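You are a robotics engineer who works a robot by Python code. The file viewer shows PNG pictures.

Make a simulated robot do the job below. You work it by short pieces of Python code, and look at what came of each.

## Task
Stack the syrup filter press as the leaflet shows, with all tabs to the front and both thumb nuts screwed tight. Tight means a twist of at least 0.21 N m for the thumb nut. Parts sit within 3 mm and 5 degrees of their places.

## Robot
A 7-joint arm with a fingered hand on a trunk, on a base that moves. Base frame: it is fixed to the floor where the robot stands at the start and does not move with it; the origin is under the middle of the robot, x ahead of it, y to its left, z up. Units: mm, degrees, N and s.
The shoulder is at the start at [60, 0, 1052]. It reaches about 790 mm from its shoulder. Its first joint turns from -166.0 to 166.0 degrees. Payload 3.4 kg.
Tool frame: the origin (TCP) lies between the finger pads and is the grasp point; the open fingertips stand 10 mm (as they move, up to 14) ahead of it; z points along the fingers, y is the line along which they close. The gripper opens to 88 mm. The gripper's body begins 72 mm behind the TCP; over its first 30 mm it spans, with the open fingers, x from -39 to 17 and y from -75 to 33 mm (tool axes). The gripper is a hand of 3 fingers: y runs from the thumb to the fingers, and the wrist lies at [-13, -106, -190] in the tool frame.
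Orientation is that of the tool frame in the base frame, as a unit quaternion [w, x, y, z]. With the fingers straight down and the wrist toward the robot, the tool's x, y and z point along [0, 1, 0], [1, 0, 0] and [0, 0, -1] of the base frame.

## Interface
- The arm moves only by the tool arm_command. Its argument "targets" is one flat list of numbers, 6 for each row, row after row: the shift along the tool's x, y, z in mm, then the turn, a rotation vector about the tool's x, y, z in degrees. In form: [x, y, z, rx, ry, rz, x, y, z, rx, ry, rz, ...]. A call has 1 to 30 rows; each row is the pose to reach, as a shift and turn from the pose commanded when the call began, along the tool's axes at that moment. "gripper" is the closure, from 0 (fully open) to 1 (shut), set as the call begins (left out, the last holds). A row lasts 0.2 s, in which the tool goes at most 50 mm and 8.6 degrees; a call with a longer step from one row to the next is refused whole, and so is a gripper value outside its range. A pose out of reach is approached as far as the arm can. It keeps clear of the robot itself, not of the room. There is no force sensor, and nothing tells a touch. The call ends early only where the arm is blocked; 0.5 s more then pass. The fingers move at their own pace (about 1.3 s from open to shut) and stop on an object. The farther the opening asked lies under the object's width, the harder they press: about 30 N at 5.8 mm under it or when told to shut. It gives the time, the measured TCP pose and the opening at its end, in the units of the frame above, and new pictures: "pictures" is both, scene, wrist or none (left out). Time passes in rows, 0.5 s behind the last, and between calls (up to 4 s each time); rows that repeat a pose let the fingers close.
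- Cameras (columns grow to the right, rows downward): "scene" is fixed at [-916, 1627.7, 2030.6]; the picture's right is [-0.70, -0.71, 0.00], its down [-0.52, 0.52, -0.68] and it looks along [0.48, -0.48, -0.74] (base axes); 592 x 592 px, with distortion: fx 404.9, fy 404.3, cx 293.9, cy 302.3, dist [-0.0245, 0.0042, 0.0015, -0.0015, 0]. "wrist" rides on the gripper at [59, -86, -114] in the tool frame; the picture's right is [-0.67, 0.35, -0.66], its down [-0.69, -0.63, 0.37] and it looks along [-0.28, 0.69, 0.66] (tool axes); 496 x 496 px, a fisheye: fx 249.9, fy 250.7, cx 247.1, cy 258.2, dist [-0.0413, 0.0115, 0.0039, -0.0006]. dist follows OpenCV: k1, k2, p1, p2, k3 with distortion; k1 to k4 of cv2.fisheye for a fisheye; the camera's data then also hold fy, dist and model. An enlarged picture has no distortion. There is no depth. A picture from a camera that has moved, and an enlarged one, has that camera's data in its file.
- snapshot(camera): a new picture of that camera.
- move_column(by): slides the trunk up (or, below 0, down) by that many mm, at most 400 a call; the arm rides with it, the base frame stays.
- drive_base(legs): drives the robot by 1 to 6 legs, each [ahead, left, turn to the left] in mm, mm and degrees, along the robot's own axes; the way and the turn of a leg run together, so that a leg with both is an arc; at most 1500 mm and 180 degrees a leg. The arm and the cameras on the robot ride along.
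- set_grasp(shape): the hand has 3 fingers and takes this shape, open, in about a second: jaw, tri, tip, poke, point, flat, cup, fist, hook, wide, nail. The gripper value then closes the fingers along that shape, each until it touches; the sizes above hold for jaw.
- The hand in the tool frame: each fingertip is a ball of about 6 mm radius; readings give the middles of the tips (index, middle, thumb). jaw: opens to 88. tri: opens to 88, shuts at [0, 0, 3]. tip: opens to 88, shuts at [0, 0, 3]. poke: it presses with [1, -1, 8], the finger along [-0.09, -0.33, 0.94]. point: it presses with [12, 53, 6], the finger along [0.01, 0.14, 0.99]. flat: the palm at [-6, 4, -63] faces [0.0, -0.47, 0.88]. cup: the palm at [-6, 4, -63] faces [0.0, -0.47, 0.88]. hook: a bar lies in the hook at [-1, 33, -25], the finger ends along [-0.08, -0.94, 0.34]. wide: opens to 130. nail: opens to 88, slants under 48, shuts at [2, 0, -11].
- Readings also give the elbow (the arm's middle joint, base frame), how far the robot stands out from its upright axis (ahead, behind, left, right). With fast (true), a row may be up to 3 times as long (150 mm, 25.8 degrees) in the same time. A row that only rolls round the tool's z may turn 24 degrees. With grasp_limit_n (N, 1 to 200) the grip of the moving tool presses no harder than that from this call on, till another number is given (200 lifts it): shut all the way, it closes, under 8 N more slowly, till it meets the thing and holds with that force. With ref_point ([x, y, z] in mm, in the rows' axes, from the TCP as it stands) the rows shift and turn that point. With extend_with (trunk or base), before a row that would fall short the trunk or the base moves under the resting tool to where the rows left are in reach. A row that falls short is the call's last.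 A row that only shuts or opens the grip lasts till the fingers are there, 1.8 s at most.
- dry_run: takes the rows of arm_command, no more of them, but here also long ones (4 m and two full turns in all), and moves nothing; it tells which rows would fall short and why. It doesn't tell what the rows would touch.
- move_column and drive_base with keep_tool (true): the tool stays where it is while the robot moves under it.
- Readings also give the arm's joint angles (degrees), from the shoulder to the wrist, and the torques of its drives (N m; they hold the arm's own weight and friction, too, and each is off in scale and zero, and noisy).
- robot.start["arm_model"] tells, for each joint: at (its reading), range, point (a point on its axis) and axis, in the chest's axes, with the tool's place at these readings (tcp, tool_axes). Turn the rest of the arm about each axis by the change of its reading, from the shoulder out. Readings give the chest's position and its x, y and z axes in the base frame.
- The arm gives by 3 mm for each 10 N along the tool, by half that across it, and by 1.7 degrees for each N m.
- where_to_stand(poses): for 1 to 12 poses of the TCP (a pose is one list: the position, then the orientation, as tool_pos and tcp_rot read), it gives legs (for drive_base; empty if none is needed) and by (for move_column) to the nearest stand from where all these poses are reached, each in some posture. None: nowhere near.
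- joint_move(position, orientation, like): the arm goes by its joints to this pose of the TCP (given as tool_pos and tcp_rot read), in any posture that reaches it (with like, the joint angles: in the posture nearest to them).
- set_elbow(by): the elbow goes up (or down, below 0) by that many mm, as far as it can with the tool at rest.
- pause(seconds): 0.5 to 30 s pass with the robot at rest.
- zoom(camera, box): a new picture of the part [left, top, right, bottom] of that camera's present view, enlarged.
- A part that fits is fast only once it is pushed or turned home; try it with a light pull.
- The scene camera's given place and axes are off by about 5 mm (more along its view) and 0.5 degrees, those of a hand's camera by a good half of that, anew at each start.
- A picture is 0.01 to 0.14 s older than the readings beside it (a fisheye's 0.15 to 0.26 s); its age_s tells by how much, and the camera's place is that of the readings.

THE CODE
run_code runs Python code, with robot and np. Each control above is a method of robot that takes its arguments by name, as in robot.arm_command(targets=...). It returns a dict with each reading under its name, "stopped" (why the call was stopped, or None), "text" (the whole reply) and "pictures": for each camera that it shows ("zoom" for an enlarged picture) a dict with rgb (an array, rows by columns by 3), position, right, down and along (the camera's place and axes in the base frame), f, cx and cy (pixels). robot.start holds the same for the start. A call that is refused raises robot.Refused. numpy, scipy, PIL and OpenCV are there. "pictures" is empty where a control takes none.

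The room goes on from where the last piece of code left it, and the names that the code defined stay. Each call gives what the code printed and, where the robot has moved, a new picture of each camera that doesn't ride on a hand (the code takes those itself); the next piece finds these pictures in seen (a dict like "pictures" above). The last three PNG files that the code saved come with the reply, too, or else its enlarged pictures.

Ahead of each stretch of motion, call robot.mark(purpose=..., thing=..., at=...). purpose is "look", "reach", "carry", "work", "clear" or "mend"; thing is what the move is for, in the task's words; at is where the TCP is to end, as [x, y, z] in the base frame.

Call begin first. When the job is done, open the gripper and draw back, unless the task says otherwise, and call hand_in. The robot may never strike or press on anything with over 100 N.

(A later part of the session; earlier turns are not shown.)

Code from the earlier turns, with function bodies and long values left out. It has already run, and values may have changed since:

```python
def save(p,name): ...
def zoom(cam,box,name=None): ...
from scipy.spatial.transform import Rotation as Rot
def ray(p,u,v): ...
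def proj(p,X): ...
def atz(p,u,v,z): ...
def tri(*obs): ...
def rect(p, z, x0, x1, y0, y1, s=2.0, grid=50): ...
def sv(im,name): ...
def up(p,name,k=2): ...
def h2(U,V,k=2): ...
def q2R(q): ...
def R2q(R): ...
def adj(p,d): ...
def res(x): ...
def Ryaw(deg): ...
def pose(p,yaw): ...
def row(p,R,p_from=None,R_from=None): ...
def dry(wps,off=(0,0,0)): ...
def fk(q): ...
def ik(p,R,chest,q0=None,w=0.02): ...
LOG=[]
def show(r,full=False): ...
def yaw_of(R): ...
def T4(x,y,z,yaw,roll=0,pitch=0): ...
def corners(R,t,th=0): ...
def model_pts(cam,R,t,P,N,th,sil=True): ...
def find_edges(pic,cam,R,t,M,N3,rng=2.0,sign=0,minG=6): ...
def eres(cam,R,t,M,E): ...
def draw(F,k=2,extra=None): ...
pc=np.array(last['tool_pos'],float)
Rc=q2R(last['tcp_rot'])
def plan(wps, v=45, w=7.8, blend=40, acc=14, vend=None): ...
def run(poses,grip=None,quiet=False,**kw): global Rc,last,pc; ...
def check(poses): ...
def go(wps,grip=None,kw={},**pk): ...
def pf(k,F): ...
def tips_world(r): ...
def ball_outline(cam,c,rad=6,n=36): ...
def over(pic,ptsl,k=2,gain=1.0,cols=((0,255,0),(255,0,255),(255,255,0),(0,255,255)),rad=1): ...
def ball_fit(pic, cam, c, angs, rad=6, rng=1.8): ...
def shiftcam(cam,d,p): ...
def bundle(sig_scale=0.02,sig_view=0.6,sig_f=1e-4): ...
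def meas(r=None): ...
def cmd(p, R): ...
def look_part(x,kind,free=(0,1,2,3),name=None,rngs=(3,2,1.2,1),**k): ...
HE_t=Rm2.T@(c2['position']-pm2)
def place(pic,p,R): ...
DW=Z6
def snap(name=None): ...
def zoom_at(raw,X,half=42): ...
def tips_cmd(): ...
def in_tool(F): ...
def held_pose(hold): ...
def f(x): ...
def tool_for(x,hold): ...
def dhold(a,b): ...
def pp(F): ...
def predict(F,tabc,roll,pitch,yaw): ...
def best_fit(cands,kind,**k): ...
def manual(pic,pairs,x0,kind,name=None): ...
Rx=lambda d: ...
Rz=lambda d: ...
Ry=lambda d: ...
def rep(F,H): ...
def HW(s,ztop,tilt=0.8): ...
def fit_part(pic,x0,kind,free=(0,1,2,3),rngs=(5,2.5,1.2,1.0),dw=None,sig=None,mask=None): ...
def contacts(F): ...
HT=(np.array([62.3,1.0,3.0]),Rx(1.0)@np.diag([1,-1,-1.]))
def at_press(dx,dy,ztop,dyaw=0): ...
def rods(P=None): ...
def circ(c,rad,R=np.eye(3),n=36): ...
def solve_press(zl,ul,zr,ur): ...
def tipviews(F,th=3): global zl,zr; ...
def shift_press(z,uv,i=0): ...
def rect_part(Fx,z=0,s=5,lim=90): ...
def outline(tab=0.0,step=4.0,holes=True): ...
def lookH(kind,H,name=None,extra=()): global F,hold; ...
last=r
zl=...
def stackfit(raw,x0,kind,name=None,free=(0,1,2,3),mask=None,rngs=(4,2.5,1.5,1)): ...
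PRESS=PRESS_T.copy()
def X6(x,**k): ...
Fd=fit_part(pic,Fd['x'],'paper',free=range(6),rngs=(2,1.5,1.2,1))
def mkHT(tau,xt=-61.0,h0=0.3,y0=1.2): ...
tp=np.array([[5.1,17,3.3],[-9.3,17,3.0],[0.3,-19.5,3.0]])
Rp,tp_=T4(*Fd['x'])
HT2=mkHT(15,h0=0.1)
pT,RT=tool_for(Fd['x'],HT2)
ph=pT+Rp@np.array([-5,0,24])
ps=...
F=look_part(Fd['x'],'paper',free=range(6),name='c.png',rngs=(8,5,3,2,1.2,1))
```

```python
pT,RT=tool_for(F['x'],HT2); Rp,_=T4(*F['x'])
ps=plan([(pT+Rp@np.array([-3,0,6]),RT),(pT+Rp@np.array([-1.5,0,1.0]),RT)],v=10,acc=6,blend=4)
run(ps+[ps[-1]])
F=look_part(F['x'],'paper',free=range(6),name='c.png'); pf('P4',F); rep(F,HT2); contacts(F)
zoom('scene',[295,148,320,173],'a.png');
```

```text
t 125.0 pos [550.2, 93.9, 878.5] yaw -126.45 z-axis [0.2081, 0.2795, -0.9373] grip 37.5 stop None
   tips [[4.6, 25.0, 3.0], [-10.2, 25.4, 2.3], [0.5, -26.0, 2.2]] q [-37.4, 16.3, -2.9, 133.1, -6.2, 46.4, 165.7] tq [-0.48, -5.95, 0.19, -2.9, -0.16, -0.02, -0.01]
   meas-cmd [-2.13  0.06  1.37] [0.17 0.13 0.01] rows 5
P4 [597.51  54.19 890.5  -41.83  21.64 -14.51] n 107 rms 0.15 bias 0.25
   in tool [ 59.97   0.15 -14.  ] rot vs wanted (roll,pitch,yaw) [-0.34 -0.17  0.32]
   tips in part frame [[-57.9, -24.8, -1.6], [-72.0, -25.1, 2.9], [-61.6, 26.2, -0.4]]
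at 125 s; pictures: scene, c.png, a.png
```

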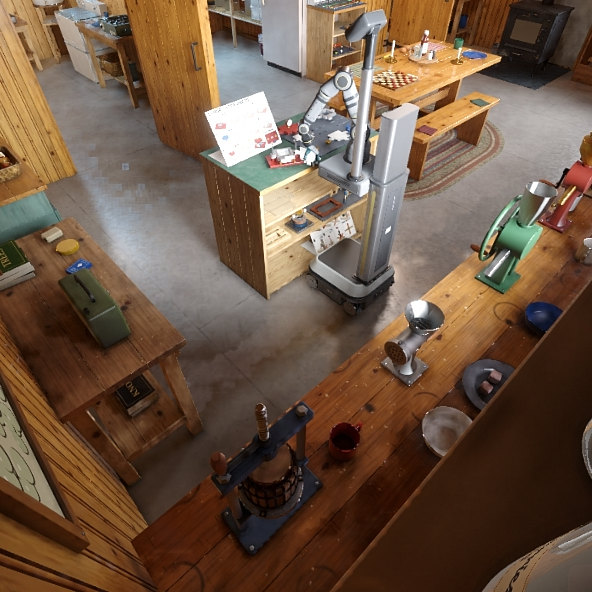

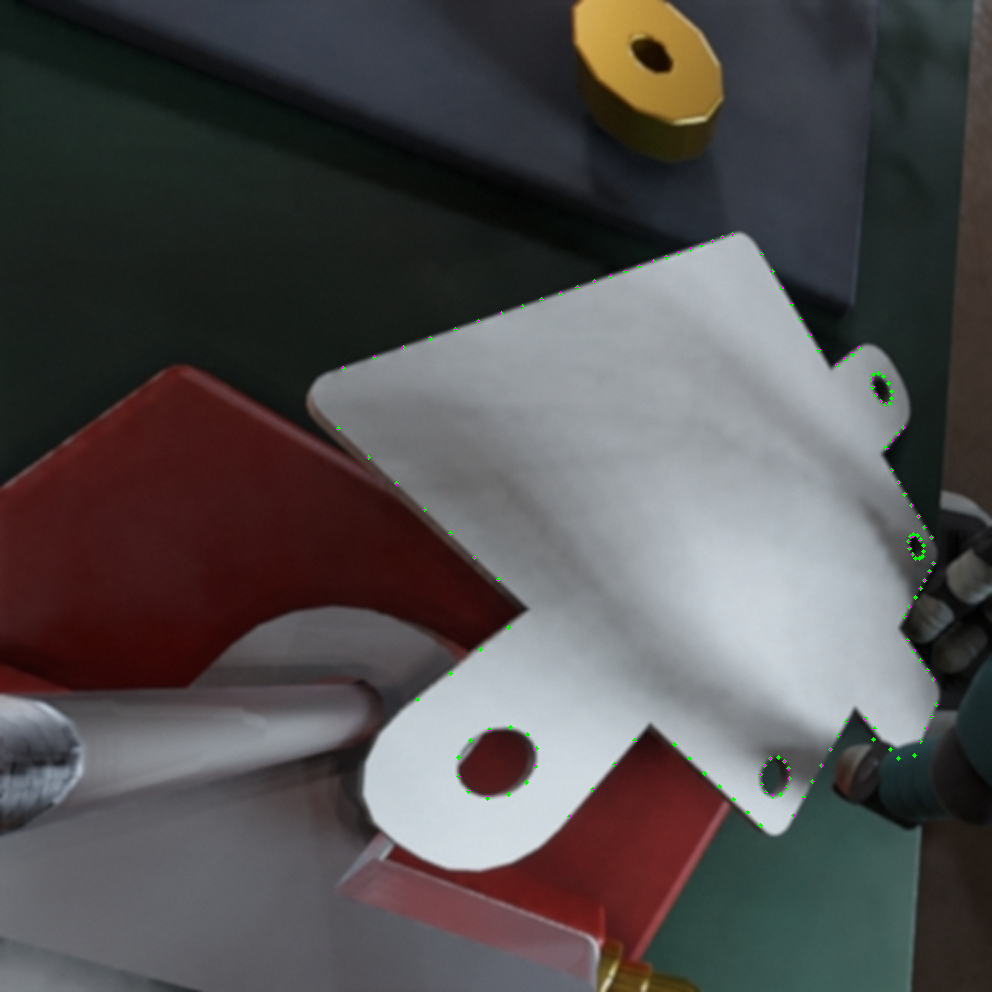

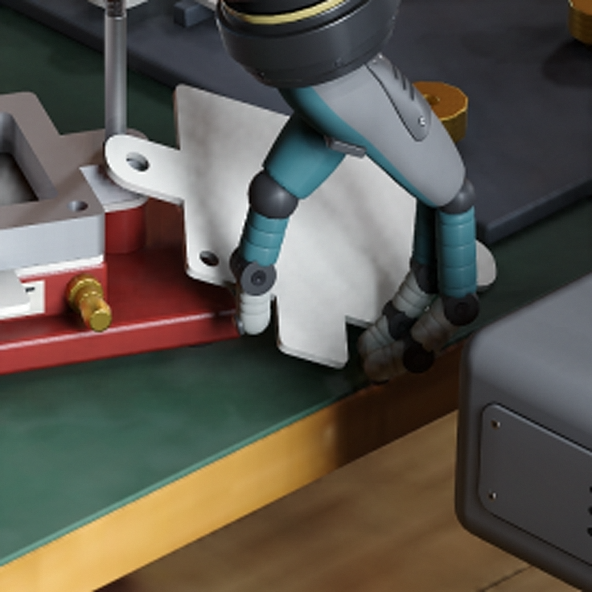

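```python
pT,RT=tool_for(F['x'],HT2); print(Rp.T@(pT-pc))
run([(pT,Rc)]*6,grip=1.0,grasp_limit_n=5)
hold=in_tool(F); lookH('paper',HT2,'c.png')
zoom('scene',[295,148,320,173],'a.png');
```

```text
[1.04 1.03 0.97]
t 126.5 pos [551.8, 91.8, 880.3] yaw -126.48 z-axis [0.2068, 0.282, -0.9369] grip 21.9 stop None
   tips [[5.1, 15.6, 4.3], [-9.6, 17.8, 3.4], [0.2, -21.3, 3.1]] q [-37.3, 16.0, -3.0, 133.1, -6.2, 46.8, 165.5] tq [-0.24, -5.71, 0.2, -3.18, -0.14, 0.22, -0.04]
   meas-cmd [-1.43 -2.01  1.67] [0.32 0.2  0.04] rows 6
paper [599.15  56.3  891.41 -40.79  22.52 -14.81] n 103 rms 0.14 bias 0.25
   in tool [ 59.28  -1.67 -12.71] rot vs wanted (roll,pitch,yaw) [ 0.8  -0.08  1.37]
   tips in part frame [[-57.1, -16.2, -1.8], [-71.1, -18.0, 3.0], [-60.8, 20.8, -0.5]]
at 127 s; pictures: scene, c.png, a.png
```

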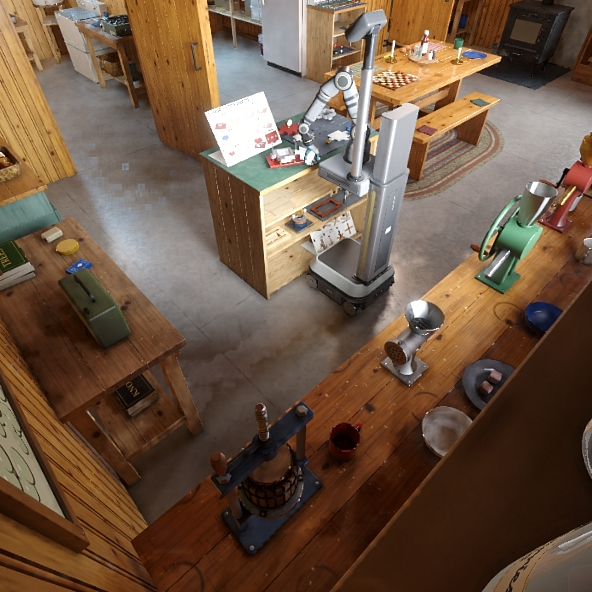

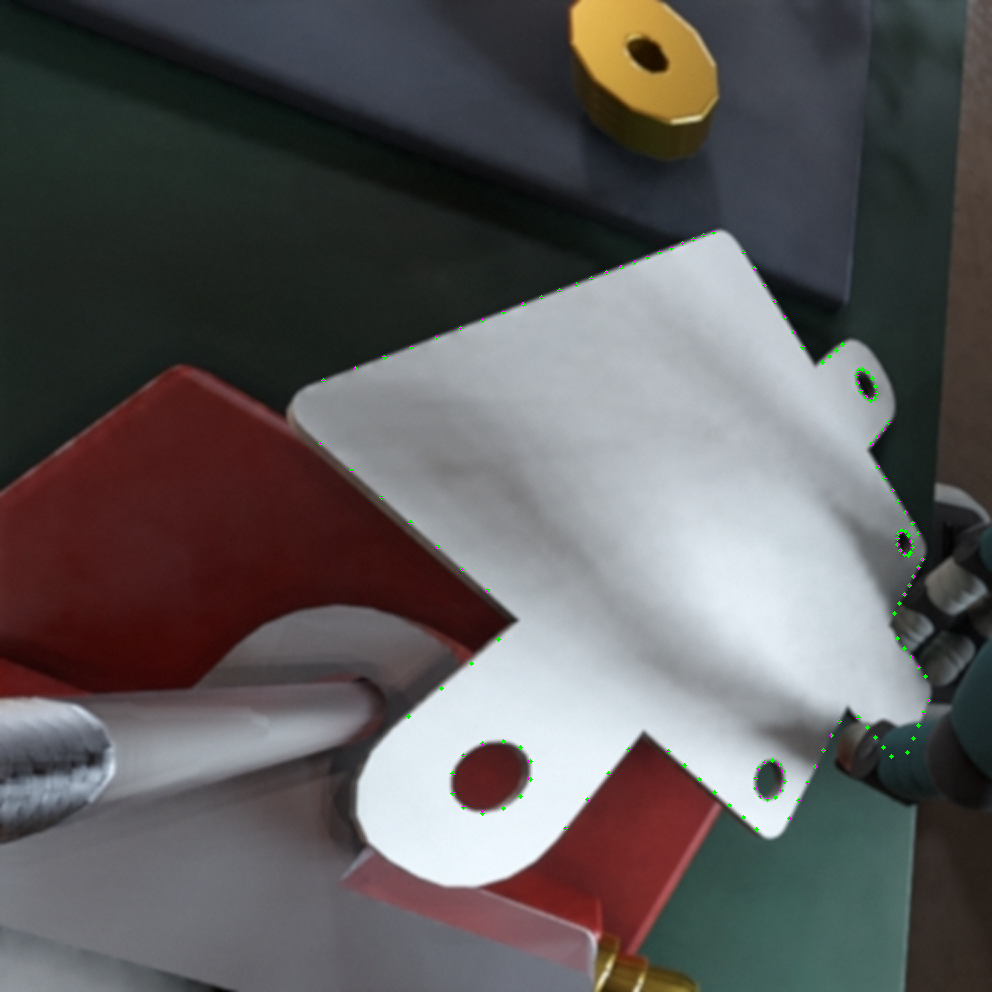

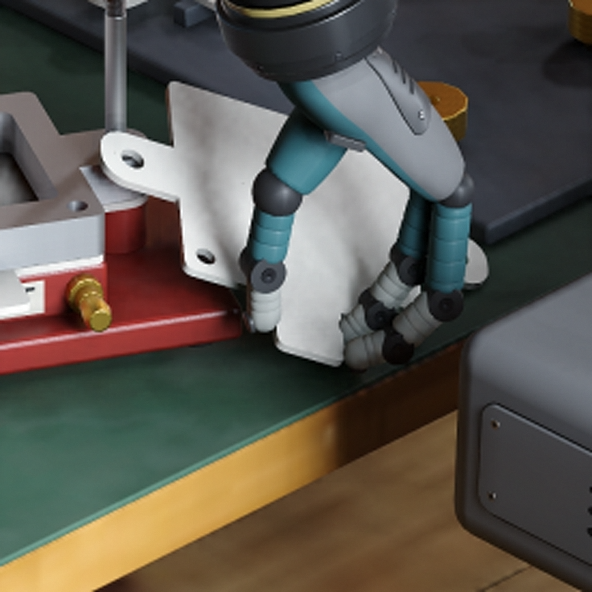

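```python
p=pc.copy(); d=np.array([-0.25,-0.2,1.0])
run([(p+d*s,Rc) for s in (0.5,1,1.5,2)],grip=1.0,grasp_limit_n=9)
lookH('paper',HT2,'c.png')
zoom('scene',[295,148,320,173],'a.png');
```

```text
t 127.7 pos [553.7, 91.1, 881.5] yaw -126.36 z-axis [0.2066, 0.2822, -0.9368] grip 19.7 stop None
   tips [[4.6, 15.4, 3.6], [-9.2, 16.2, 2.3], [-0.2, -20.2, 2.9]] q [-37.1, 15.7, -3.1, 133.1, -6.2, 47.0, 165.2] tq [0.2, -6.16, 0.06, -3.47, -0.17, 0.25, -0.05]
   meas-cmd [ 0.97 -2.31  0.87] [0.31 0.18 0.15] rows 4
paper [599.    56.75 893.59 -40.15  23.65 -15.56] n 105 rms 0.14 bias 0.25
   in tool [ 59.06  -2.56 -12.56] rot vs wanted (roll,pitch,yaw) [ 2.1  -0.51  2.22]
   tips in part frame [[-57.4, -16.1, -0.1], [-70.3, -16.1, 4.9], [-60.6, 19.7, -0.0]]
at 128 s; pictures: scene, c.png, a.png
```

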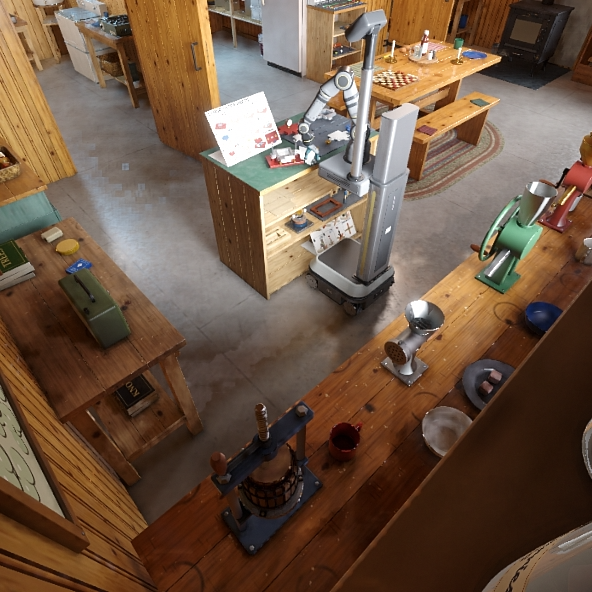

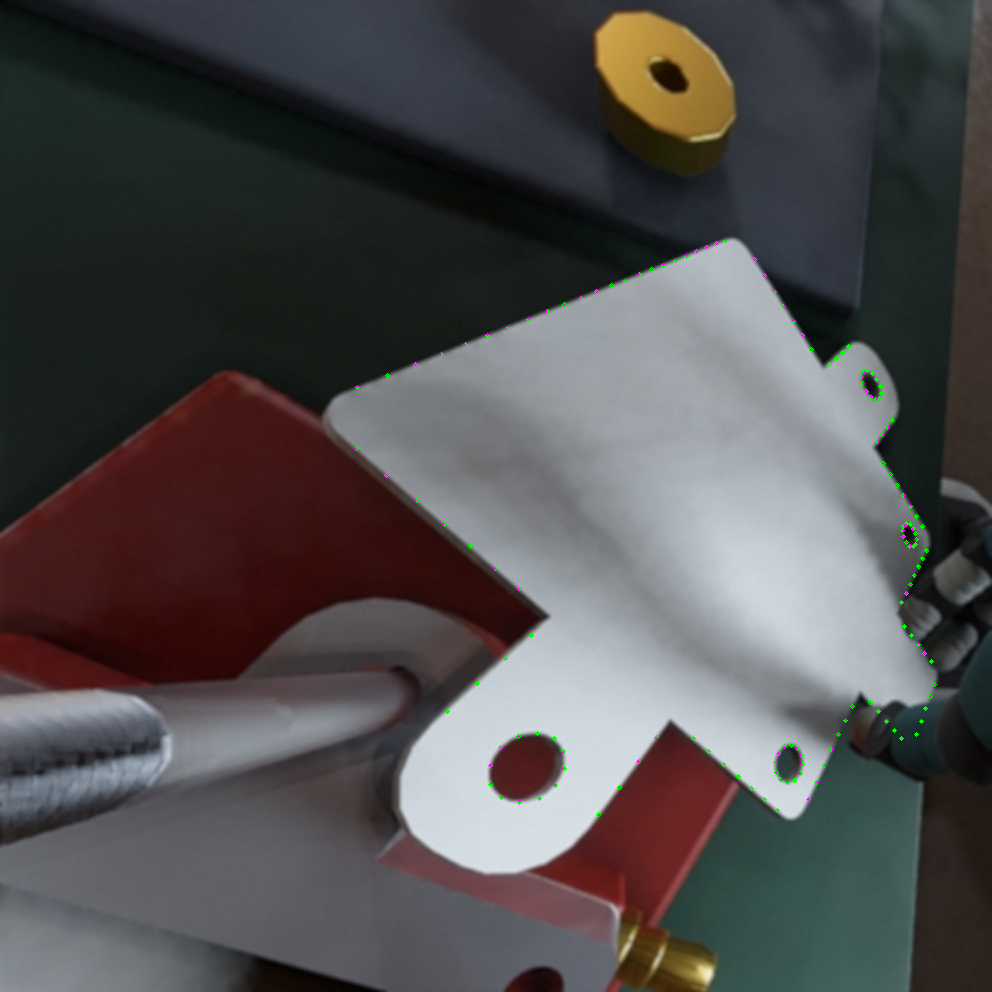

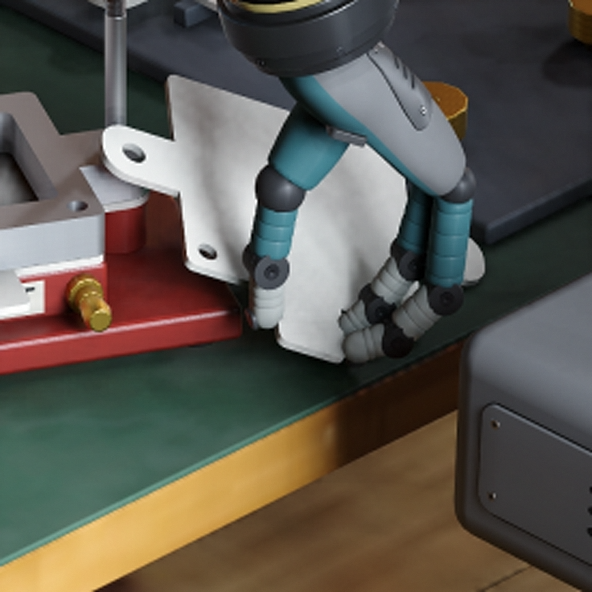

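```python
p=pc+np.array([-6,-8,18.])
ps=plan([(p,Rc)],v=8,acc=5); run(ps+[ps[-1]])
lookH('paper',HT2,'c.png',extra=[(0,0,-3,0,0,3),(0,0,0,0,4,0)])
zoom('scene',[295,145,320,170],'a.png');
```

```text
t 128.9 pos [546.5, 82.4, 901.0] yaw -126.48 z-axis [0.2068, 0.282, -0.9369] grip 19.5 stop None
   tips [[4.6, 15.4, 3.6], [-9.2, 16.2, 2.3], [1.5, -19.9, 2.7]] q [-36.8, 10.3, -3.5, 135.4, -6.5, 50.0, 164.6] tq [-0.43, -5.55, 0.25, -3.34, -0.14, 0.32, -0.02]
   meas-cmd [-0.23 -3.01  2.37] [0.32 0.2  0.04] rows 5
paper [592.69  46.99 910.35 -41.69  23.54 -14.36] n 108 rms 0.18 bias 0.25
   in tool [ 59.85  -0.63 -11.96] rot vs wanted (roll,pitch,yaw) [1.59 0.02 0.38]
   tips in part frame [[-57.4, -15.9, -0.0], [-70.4, -16.5, 4.8], [-60.1, 19.4, 0.1]]
at 129 s; pictures: scene, c.png, a.png
```

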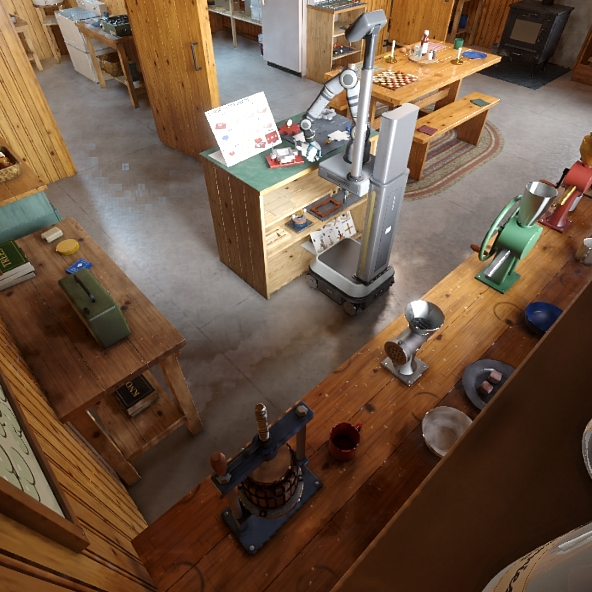

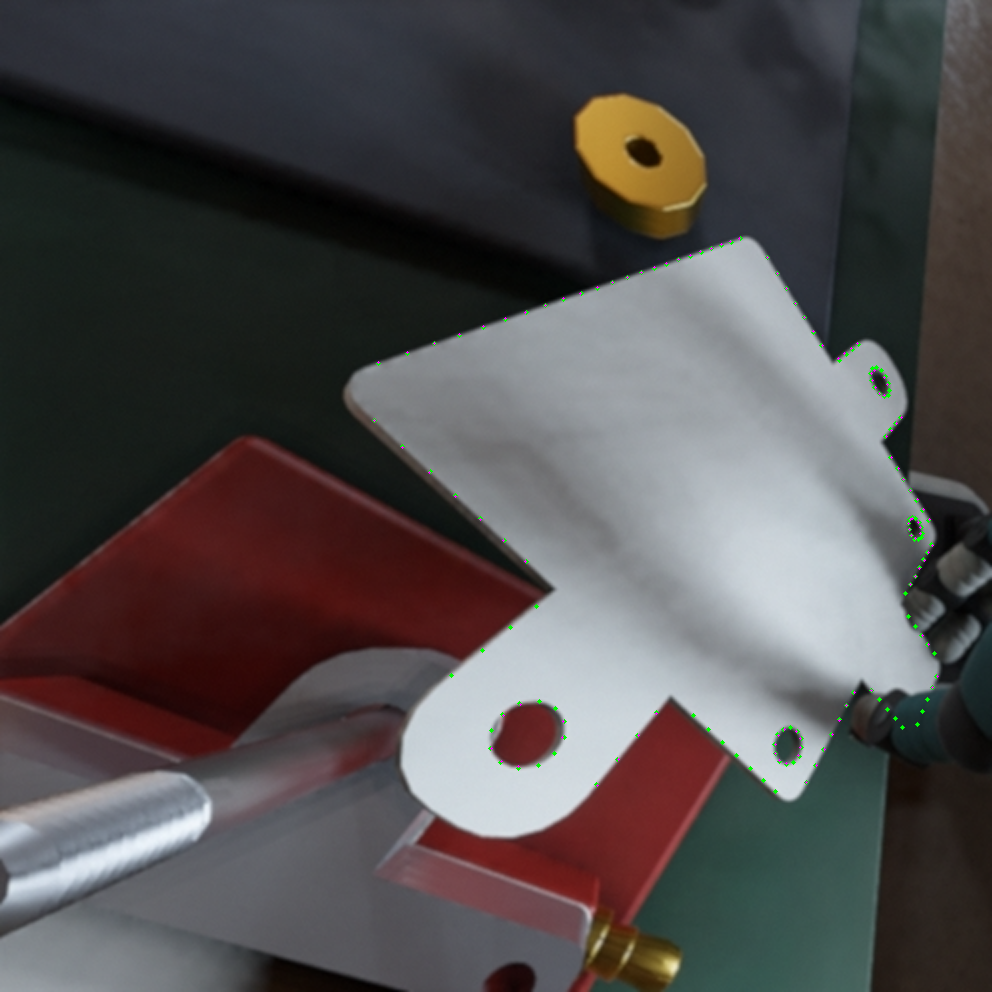

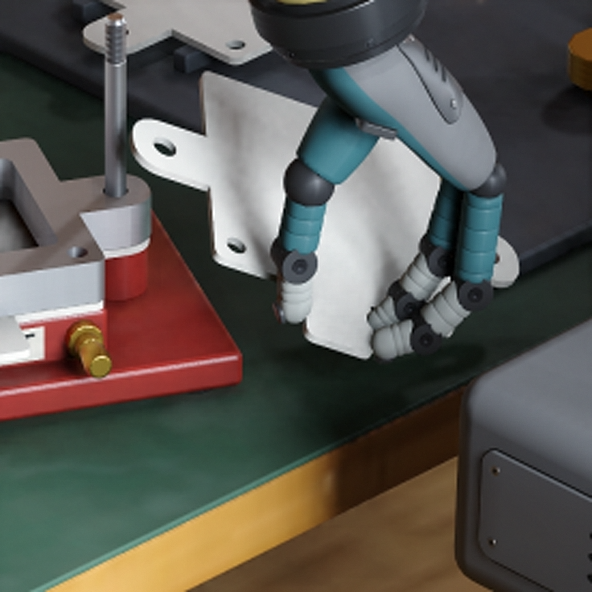

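```python
xa=X6([597,24,945,-38,12,-9]); xb=X6([603,28,1008,-33,0,-1]); xc=X6(at_press(-22,-20,PRESS[2]+26)); xd=X6(at_press(-22,0,PRESS[2]+15))
wps=[tool_for(x,hold) for x in (xa,xb,xc,xd)]
ps=plan(wps,v=22,w=4.5,acc=6,blend=[20,18,10]); print(len(ps)); assert check(ps)
# clearance of the paper's outline from the rods along the way
P,N=outline(0,holes=False); P3=np.c_[P[:,:2],-3+0*P[:,0]]
def clear(ps,hold,P3=P3):
    m=1e9
    for p,R in ps:
        X=p+(R@(hold[0]+P3@hold[1].T).T).T
        for c in rods():
            d=np.hypot(np.maximum(np.hypot(X[:,0]-c[0],X[:,1]-c[1])-4,0),np.maximum(X[:,2]-c[2],0)); m=min(m,d.min())
    return m
print('clear',clear(ps,hold)); assert clear(ps,hold)>6
robot.mark(purpose='carry',thing='paper',at=[float(v) for v in wps[-1][0]])
run(ps+[ps[-1]])
lookH('paper',HT2,'c.png',extra=[(0,0,-3,0,0,3)]); tipviews(F)
```

```text
16
clear 11.712778726451036
t 132.5 pos [607.9, 195.4, 1000.8] yaw -118.03 z-axis [-0.2525, 0.0843, -0.9639] grip 19.8 stop None
   tips [[5.8, 15.9, 4.3], [-9.6, 15.6, 3.0], [-0.3, -18.9, 1.8]] q [-40.2, 40.5, 0.0, 73.5, -2.6, 108.1, 153.5] tq [-0.39, -9.39, 0.33, -5.26, -0.14, 0.47, 0.01]
   meas-cmd [-2.14 -2.25  1.26] [ 0.04  0.25 -0.21] rows 17
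paper [ 663.97  170.26 1001.08  -26.74    2.92   -5.34] n 110 rms 0.13 bias 0.25
   in tool [ 58.02  -0.88 -17.15] rot vs wanted (roll,pitch,yaw) [ 4.56 -5.29  1.41]
   tips in part frame [[-56.7, -16.1, -0.4], [-70.6, -14.9, 6.1], [-61.0, 19.1, 0.7]]
   hole-rod in press axes [-23.62   0.54  20.94]
   hole-rod in press axes [-20.69   0.75  14.05]
at 132 s; pictures: scene, c.png, a.png, b.png
```

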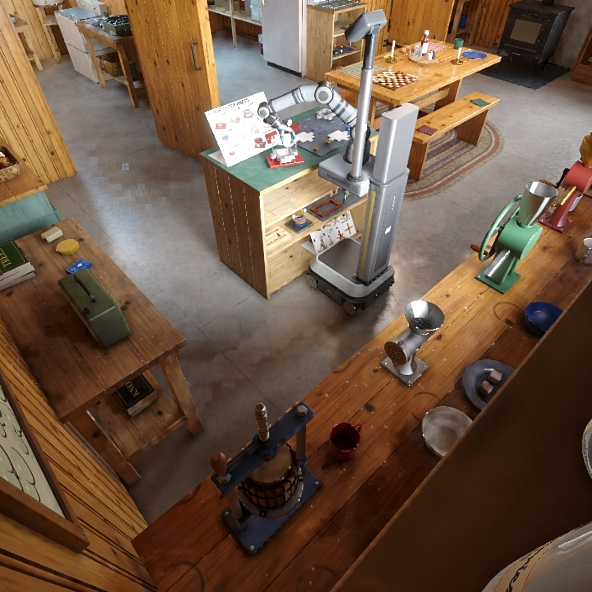

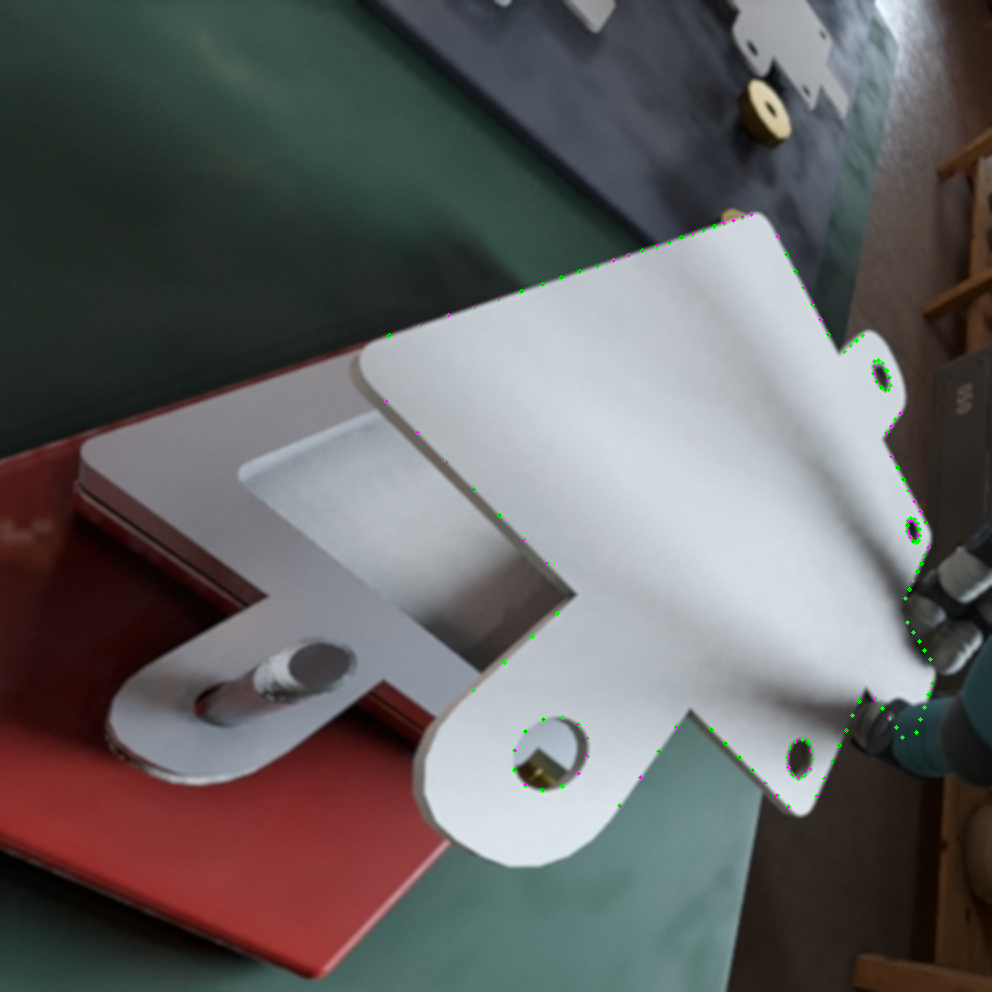

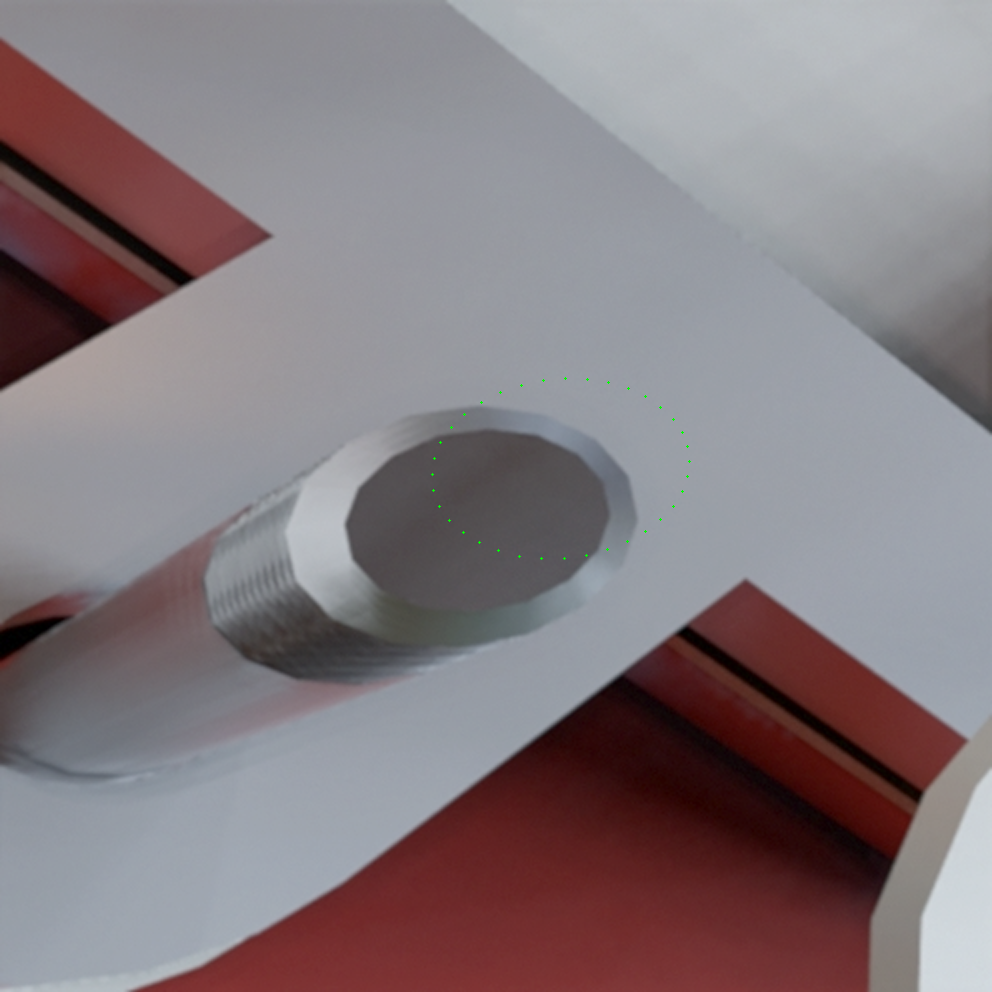

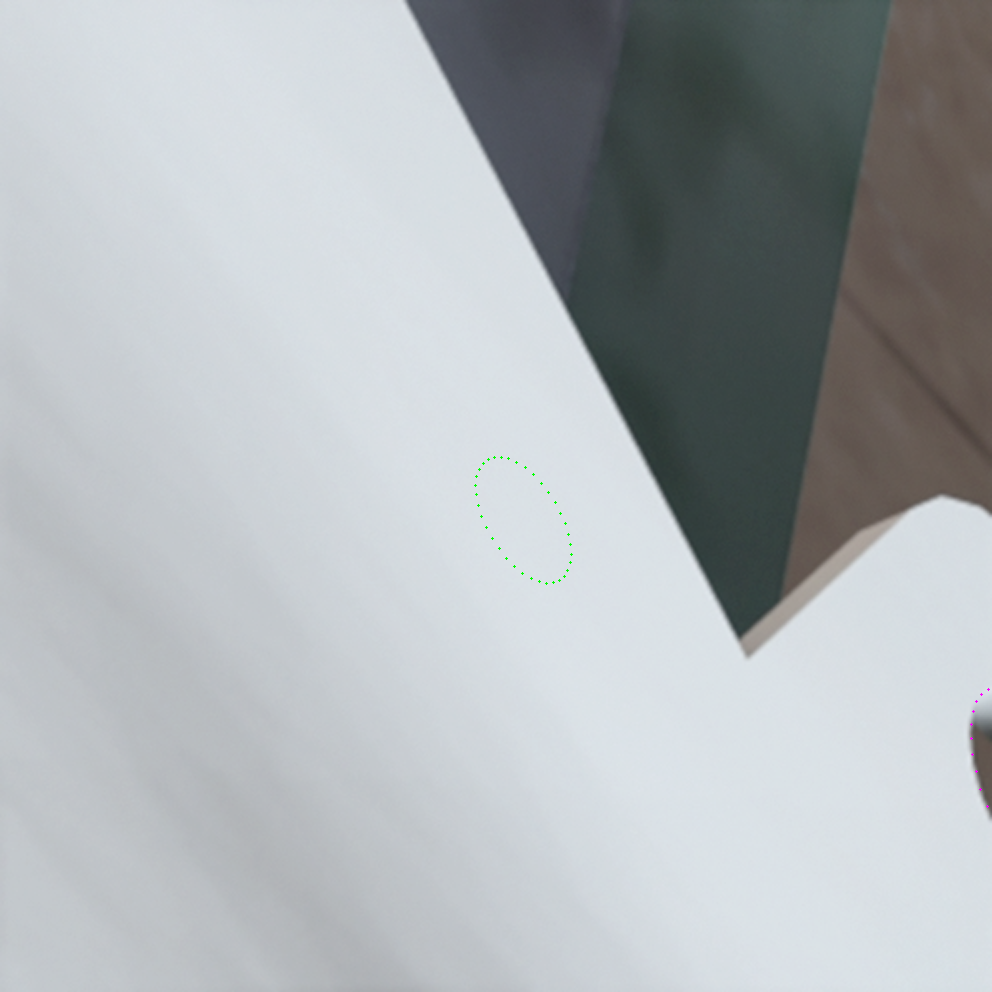

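```python
raw=F['raw']
def vis_mask(raw,xs,Fh):
    # outline points of the stacked part that the held part does not hide
    Rs,ts=T4(*xs); Rh,th=T4(*Fh['x']); o=raw['position']
    def m(P):
        X=(Rs@np.c_[P[:,:2],0*P[:,0]].T).T+ts; a=(o-th)@Rh; B=(X-th)@Rh; s=a[2]/(a[2]-B[:,2]); Q=a+s[:,None]*(B-a)
        hid=((np.abs(Q[:,0])<54)&(np.abs(Q[:,1])<54))|((np.abs(Q[:,0])<17)&(np.abs(Q[:,1])<85))|((Q[:,0]<-40)&(Q[:,1]<45))
        return ~hid
    return m
xs=X6(at_press(0,0,PRESS[2]-67.6))
G3=stackfit(raw,xs,'frame','c.png',mask=vis_mask(raw,xs,F),rngs=(8,5,3,1.5,1))
for dz in (0,-1,-2): print(dz,atz(zl,*h2(478,520),PRESS[2]+dz)-rods()[0])
print(xs,raw['position'])
```

```text
stack frame [685.89 161.11 911.94 -27.57   0.     0.  ] n 46 rms 0.11 bias 0.12
0 [1.31 2.14 0.  ]
-1 [ 1.19  1.99 -1.  ]
-2 [ 1.07  1.84 -2.  ]
[683.6 159.4 913.  -27.7   0.    0. ] [ 729.62  238.95 1092.63]
at 132 s; pictures: c.png
```

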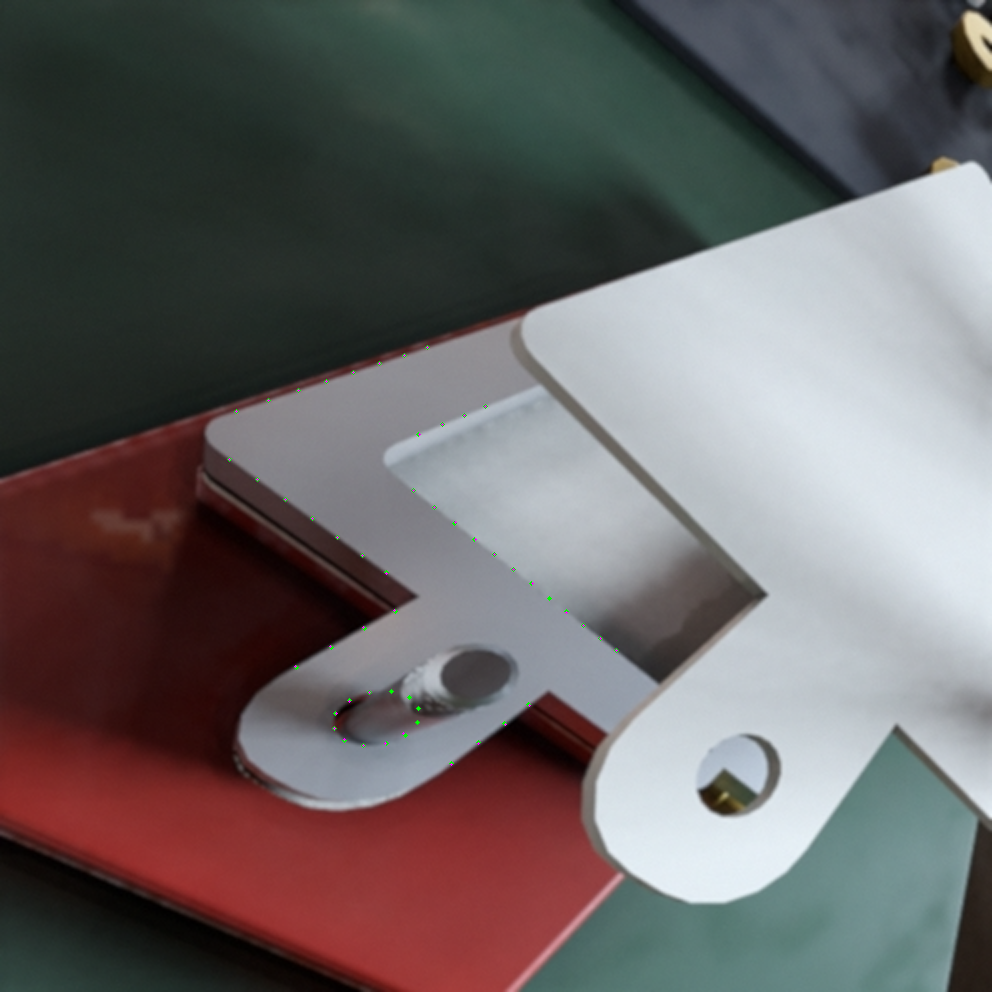

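```python
def lead(hold,dr,dp,dy=0,piv=np.array([-60,0,-1.5])):
    o,R=hold; R2=R@Rot.from_euler('ZYX',[dy,dp,dr],degrees=True).as_matrix(); return (o+R@piv-R2@piv,R2)
PRESS=PRESS+np.array([1.2,2.0,-1.0,0.05])
hl=lead(hold,0.8,-1.5,0.2)
x1=X6(at_press(-3,0,PRESS[2]+3+8),pitch=-1); x2=X6(at_press(0,0,PRESS[2]+3+3.5),pitch=-1)
wps=[tool_for(x1,hl),tool_for(x2,hl)]
ps=plan(wps,v=12,acc=8,blend=4); print(len(ps),clear(ps,hold)); assert check(ps)
robot.mark(purpose='carry',thing='paper',at=[float(v) for v in wps[-1][0]])
run(ps+[ps[-1]]); hold=hl
lookH('paper',HT2,'c.png',extra=[(0,0,-2,0,-1,2),(0,0,3,0,1,-3)]); tipviews(F)
```

```text
3 8.099885378046393
t 133.4 pos [629.7, 190.7, 995.3] yaw -118.54 z-axis [-0.3515, 0.0847, -0.9323] grip 19.8 stop None
   tips [[5.8, 15.9, 4.3], [-9.6, 15.6, 3.0], [-0.3, -18.9, 1.8]] q [-40.6, 48.9, -6.6, 62.6, 1.5, 115.3, 146.6] tq [-0.37, -10.84, -0.17, -4.7, -0.13, 0.51, -0.05]
   meas-cmd [-1.93  0.89  6.17] [ 0.4  -0.59  0.17] rows 4
paper [684.84 161.11 984.57 -27.75  -0.81   0.49] n 85 rms 0.15 bias 0.25
   in tool [ 58.12  -0.84 -17.23] rot vs wanted (roll,pitch,yaw) [ 4.55 -5.31  1.53]
   tips in part frame [[-56.8, -15.9, -0.4], [-70.8, -14.7, 6.1], [-61.1, 19.2, 0.6]]
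   hole-rod in press axes [ 0.26 -0.29  1.01]
   hole-rod in press axes [ 0.03 -0.28  2.93]
at 133 s; pictures: scene, c.png, a.png, b.png
```

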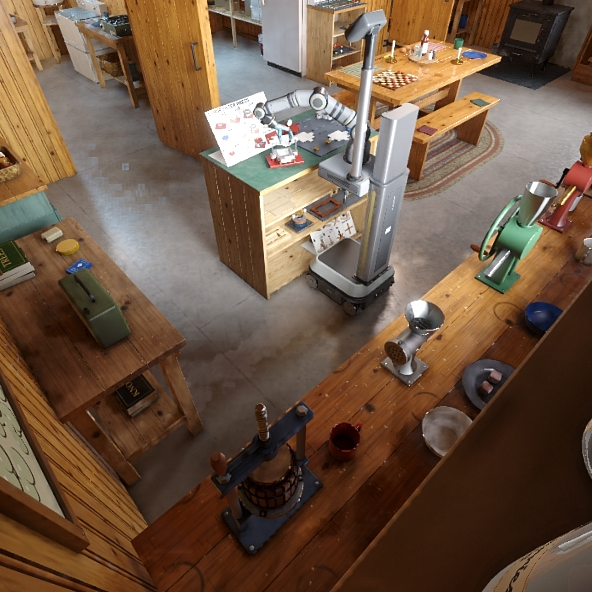

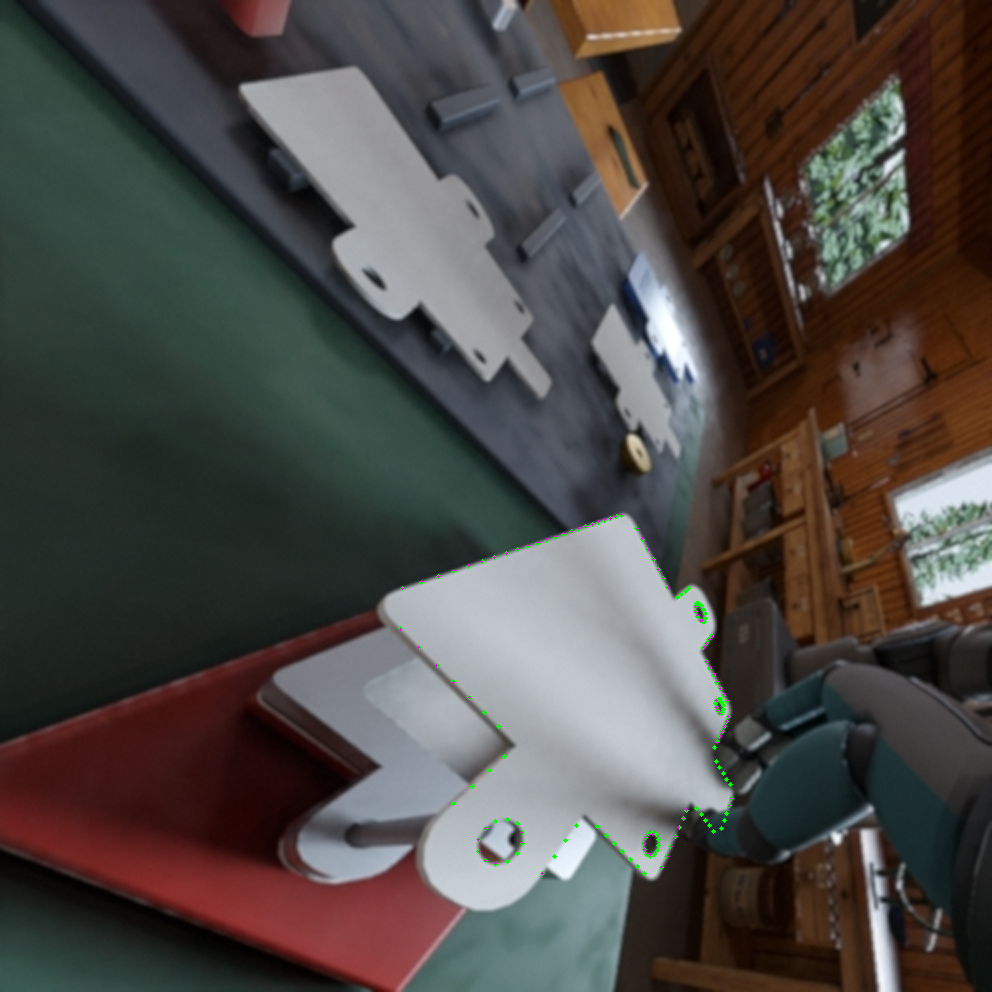

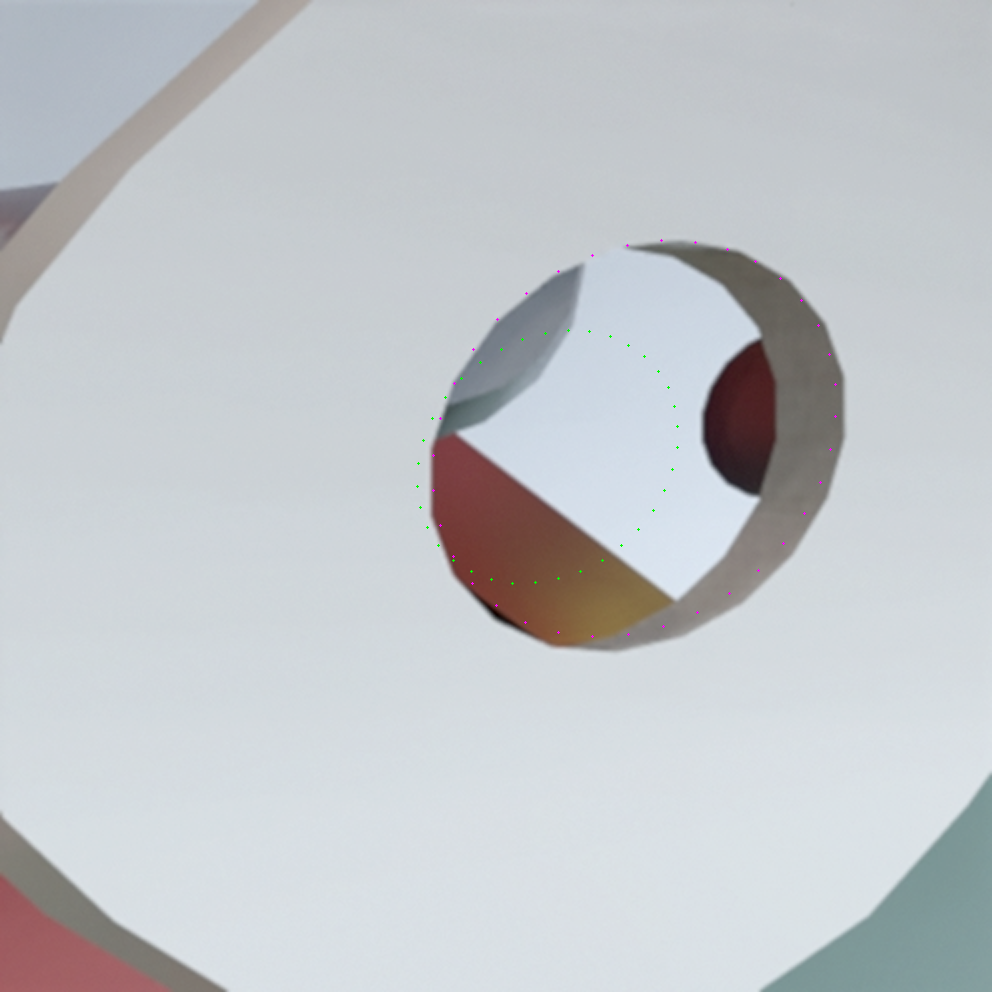

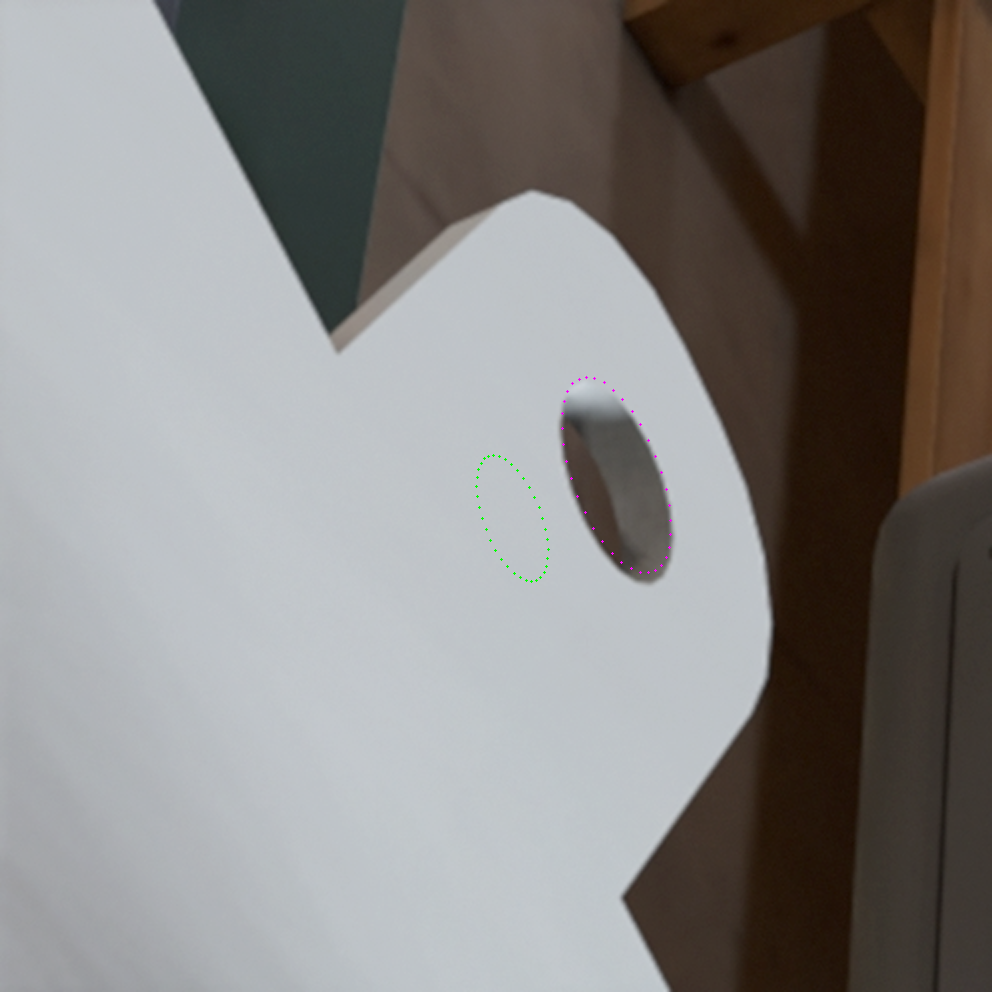

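```python
r=robot.snapshot(camera='wrist'); print({k:r[k] for k in r if k not in('pictures','text')}); print(r['pictures']['wrist']['position'],pc+Rc@HE_t)
lookH('paper',HT2,'c.png'); tipviews(F)
xs=X6(G3['x']); G3=stackfit(F['raw'],xs,'frame','c.png',mask=vis_mask(F['raw'],xs,F),rngs=(8,5,3,1.5,1))
```

```text
{'stopped': None, 'taken': ''}
[ 757.3  226.6 1073.2] [ 762.39  229.22 1066.72]
paper [684.74 161.21 984.55 -27.78  -0.83   0.49] n 106 rms 0.14 bias 0.25
   in tool [ 58.    -0.89 -17.17] rot vs wanted (roll,pitch,yaw) [ 4.53 -5.3   1.5 ]
   tips in part frame [[-56.7, -16.0, -0.4], [-70.7, -14.8, 6.1], [-61.0, 19.2, 0.7]]
   hole-rod in press axes [ 0.16 -0.24  0.97]
   hole-rod in press axes [-0.14 -0.23  2.94]
stack frame [685.5  157.11 908.01 -27.84   0.     0.  ] n 38 rms 0.17 bias 0.12
at 133 s; pictures: a.png, b.png, c.png
```

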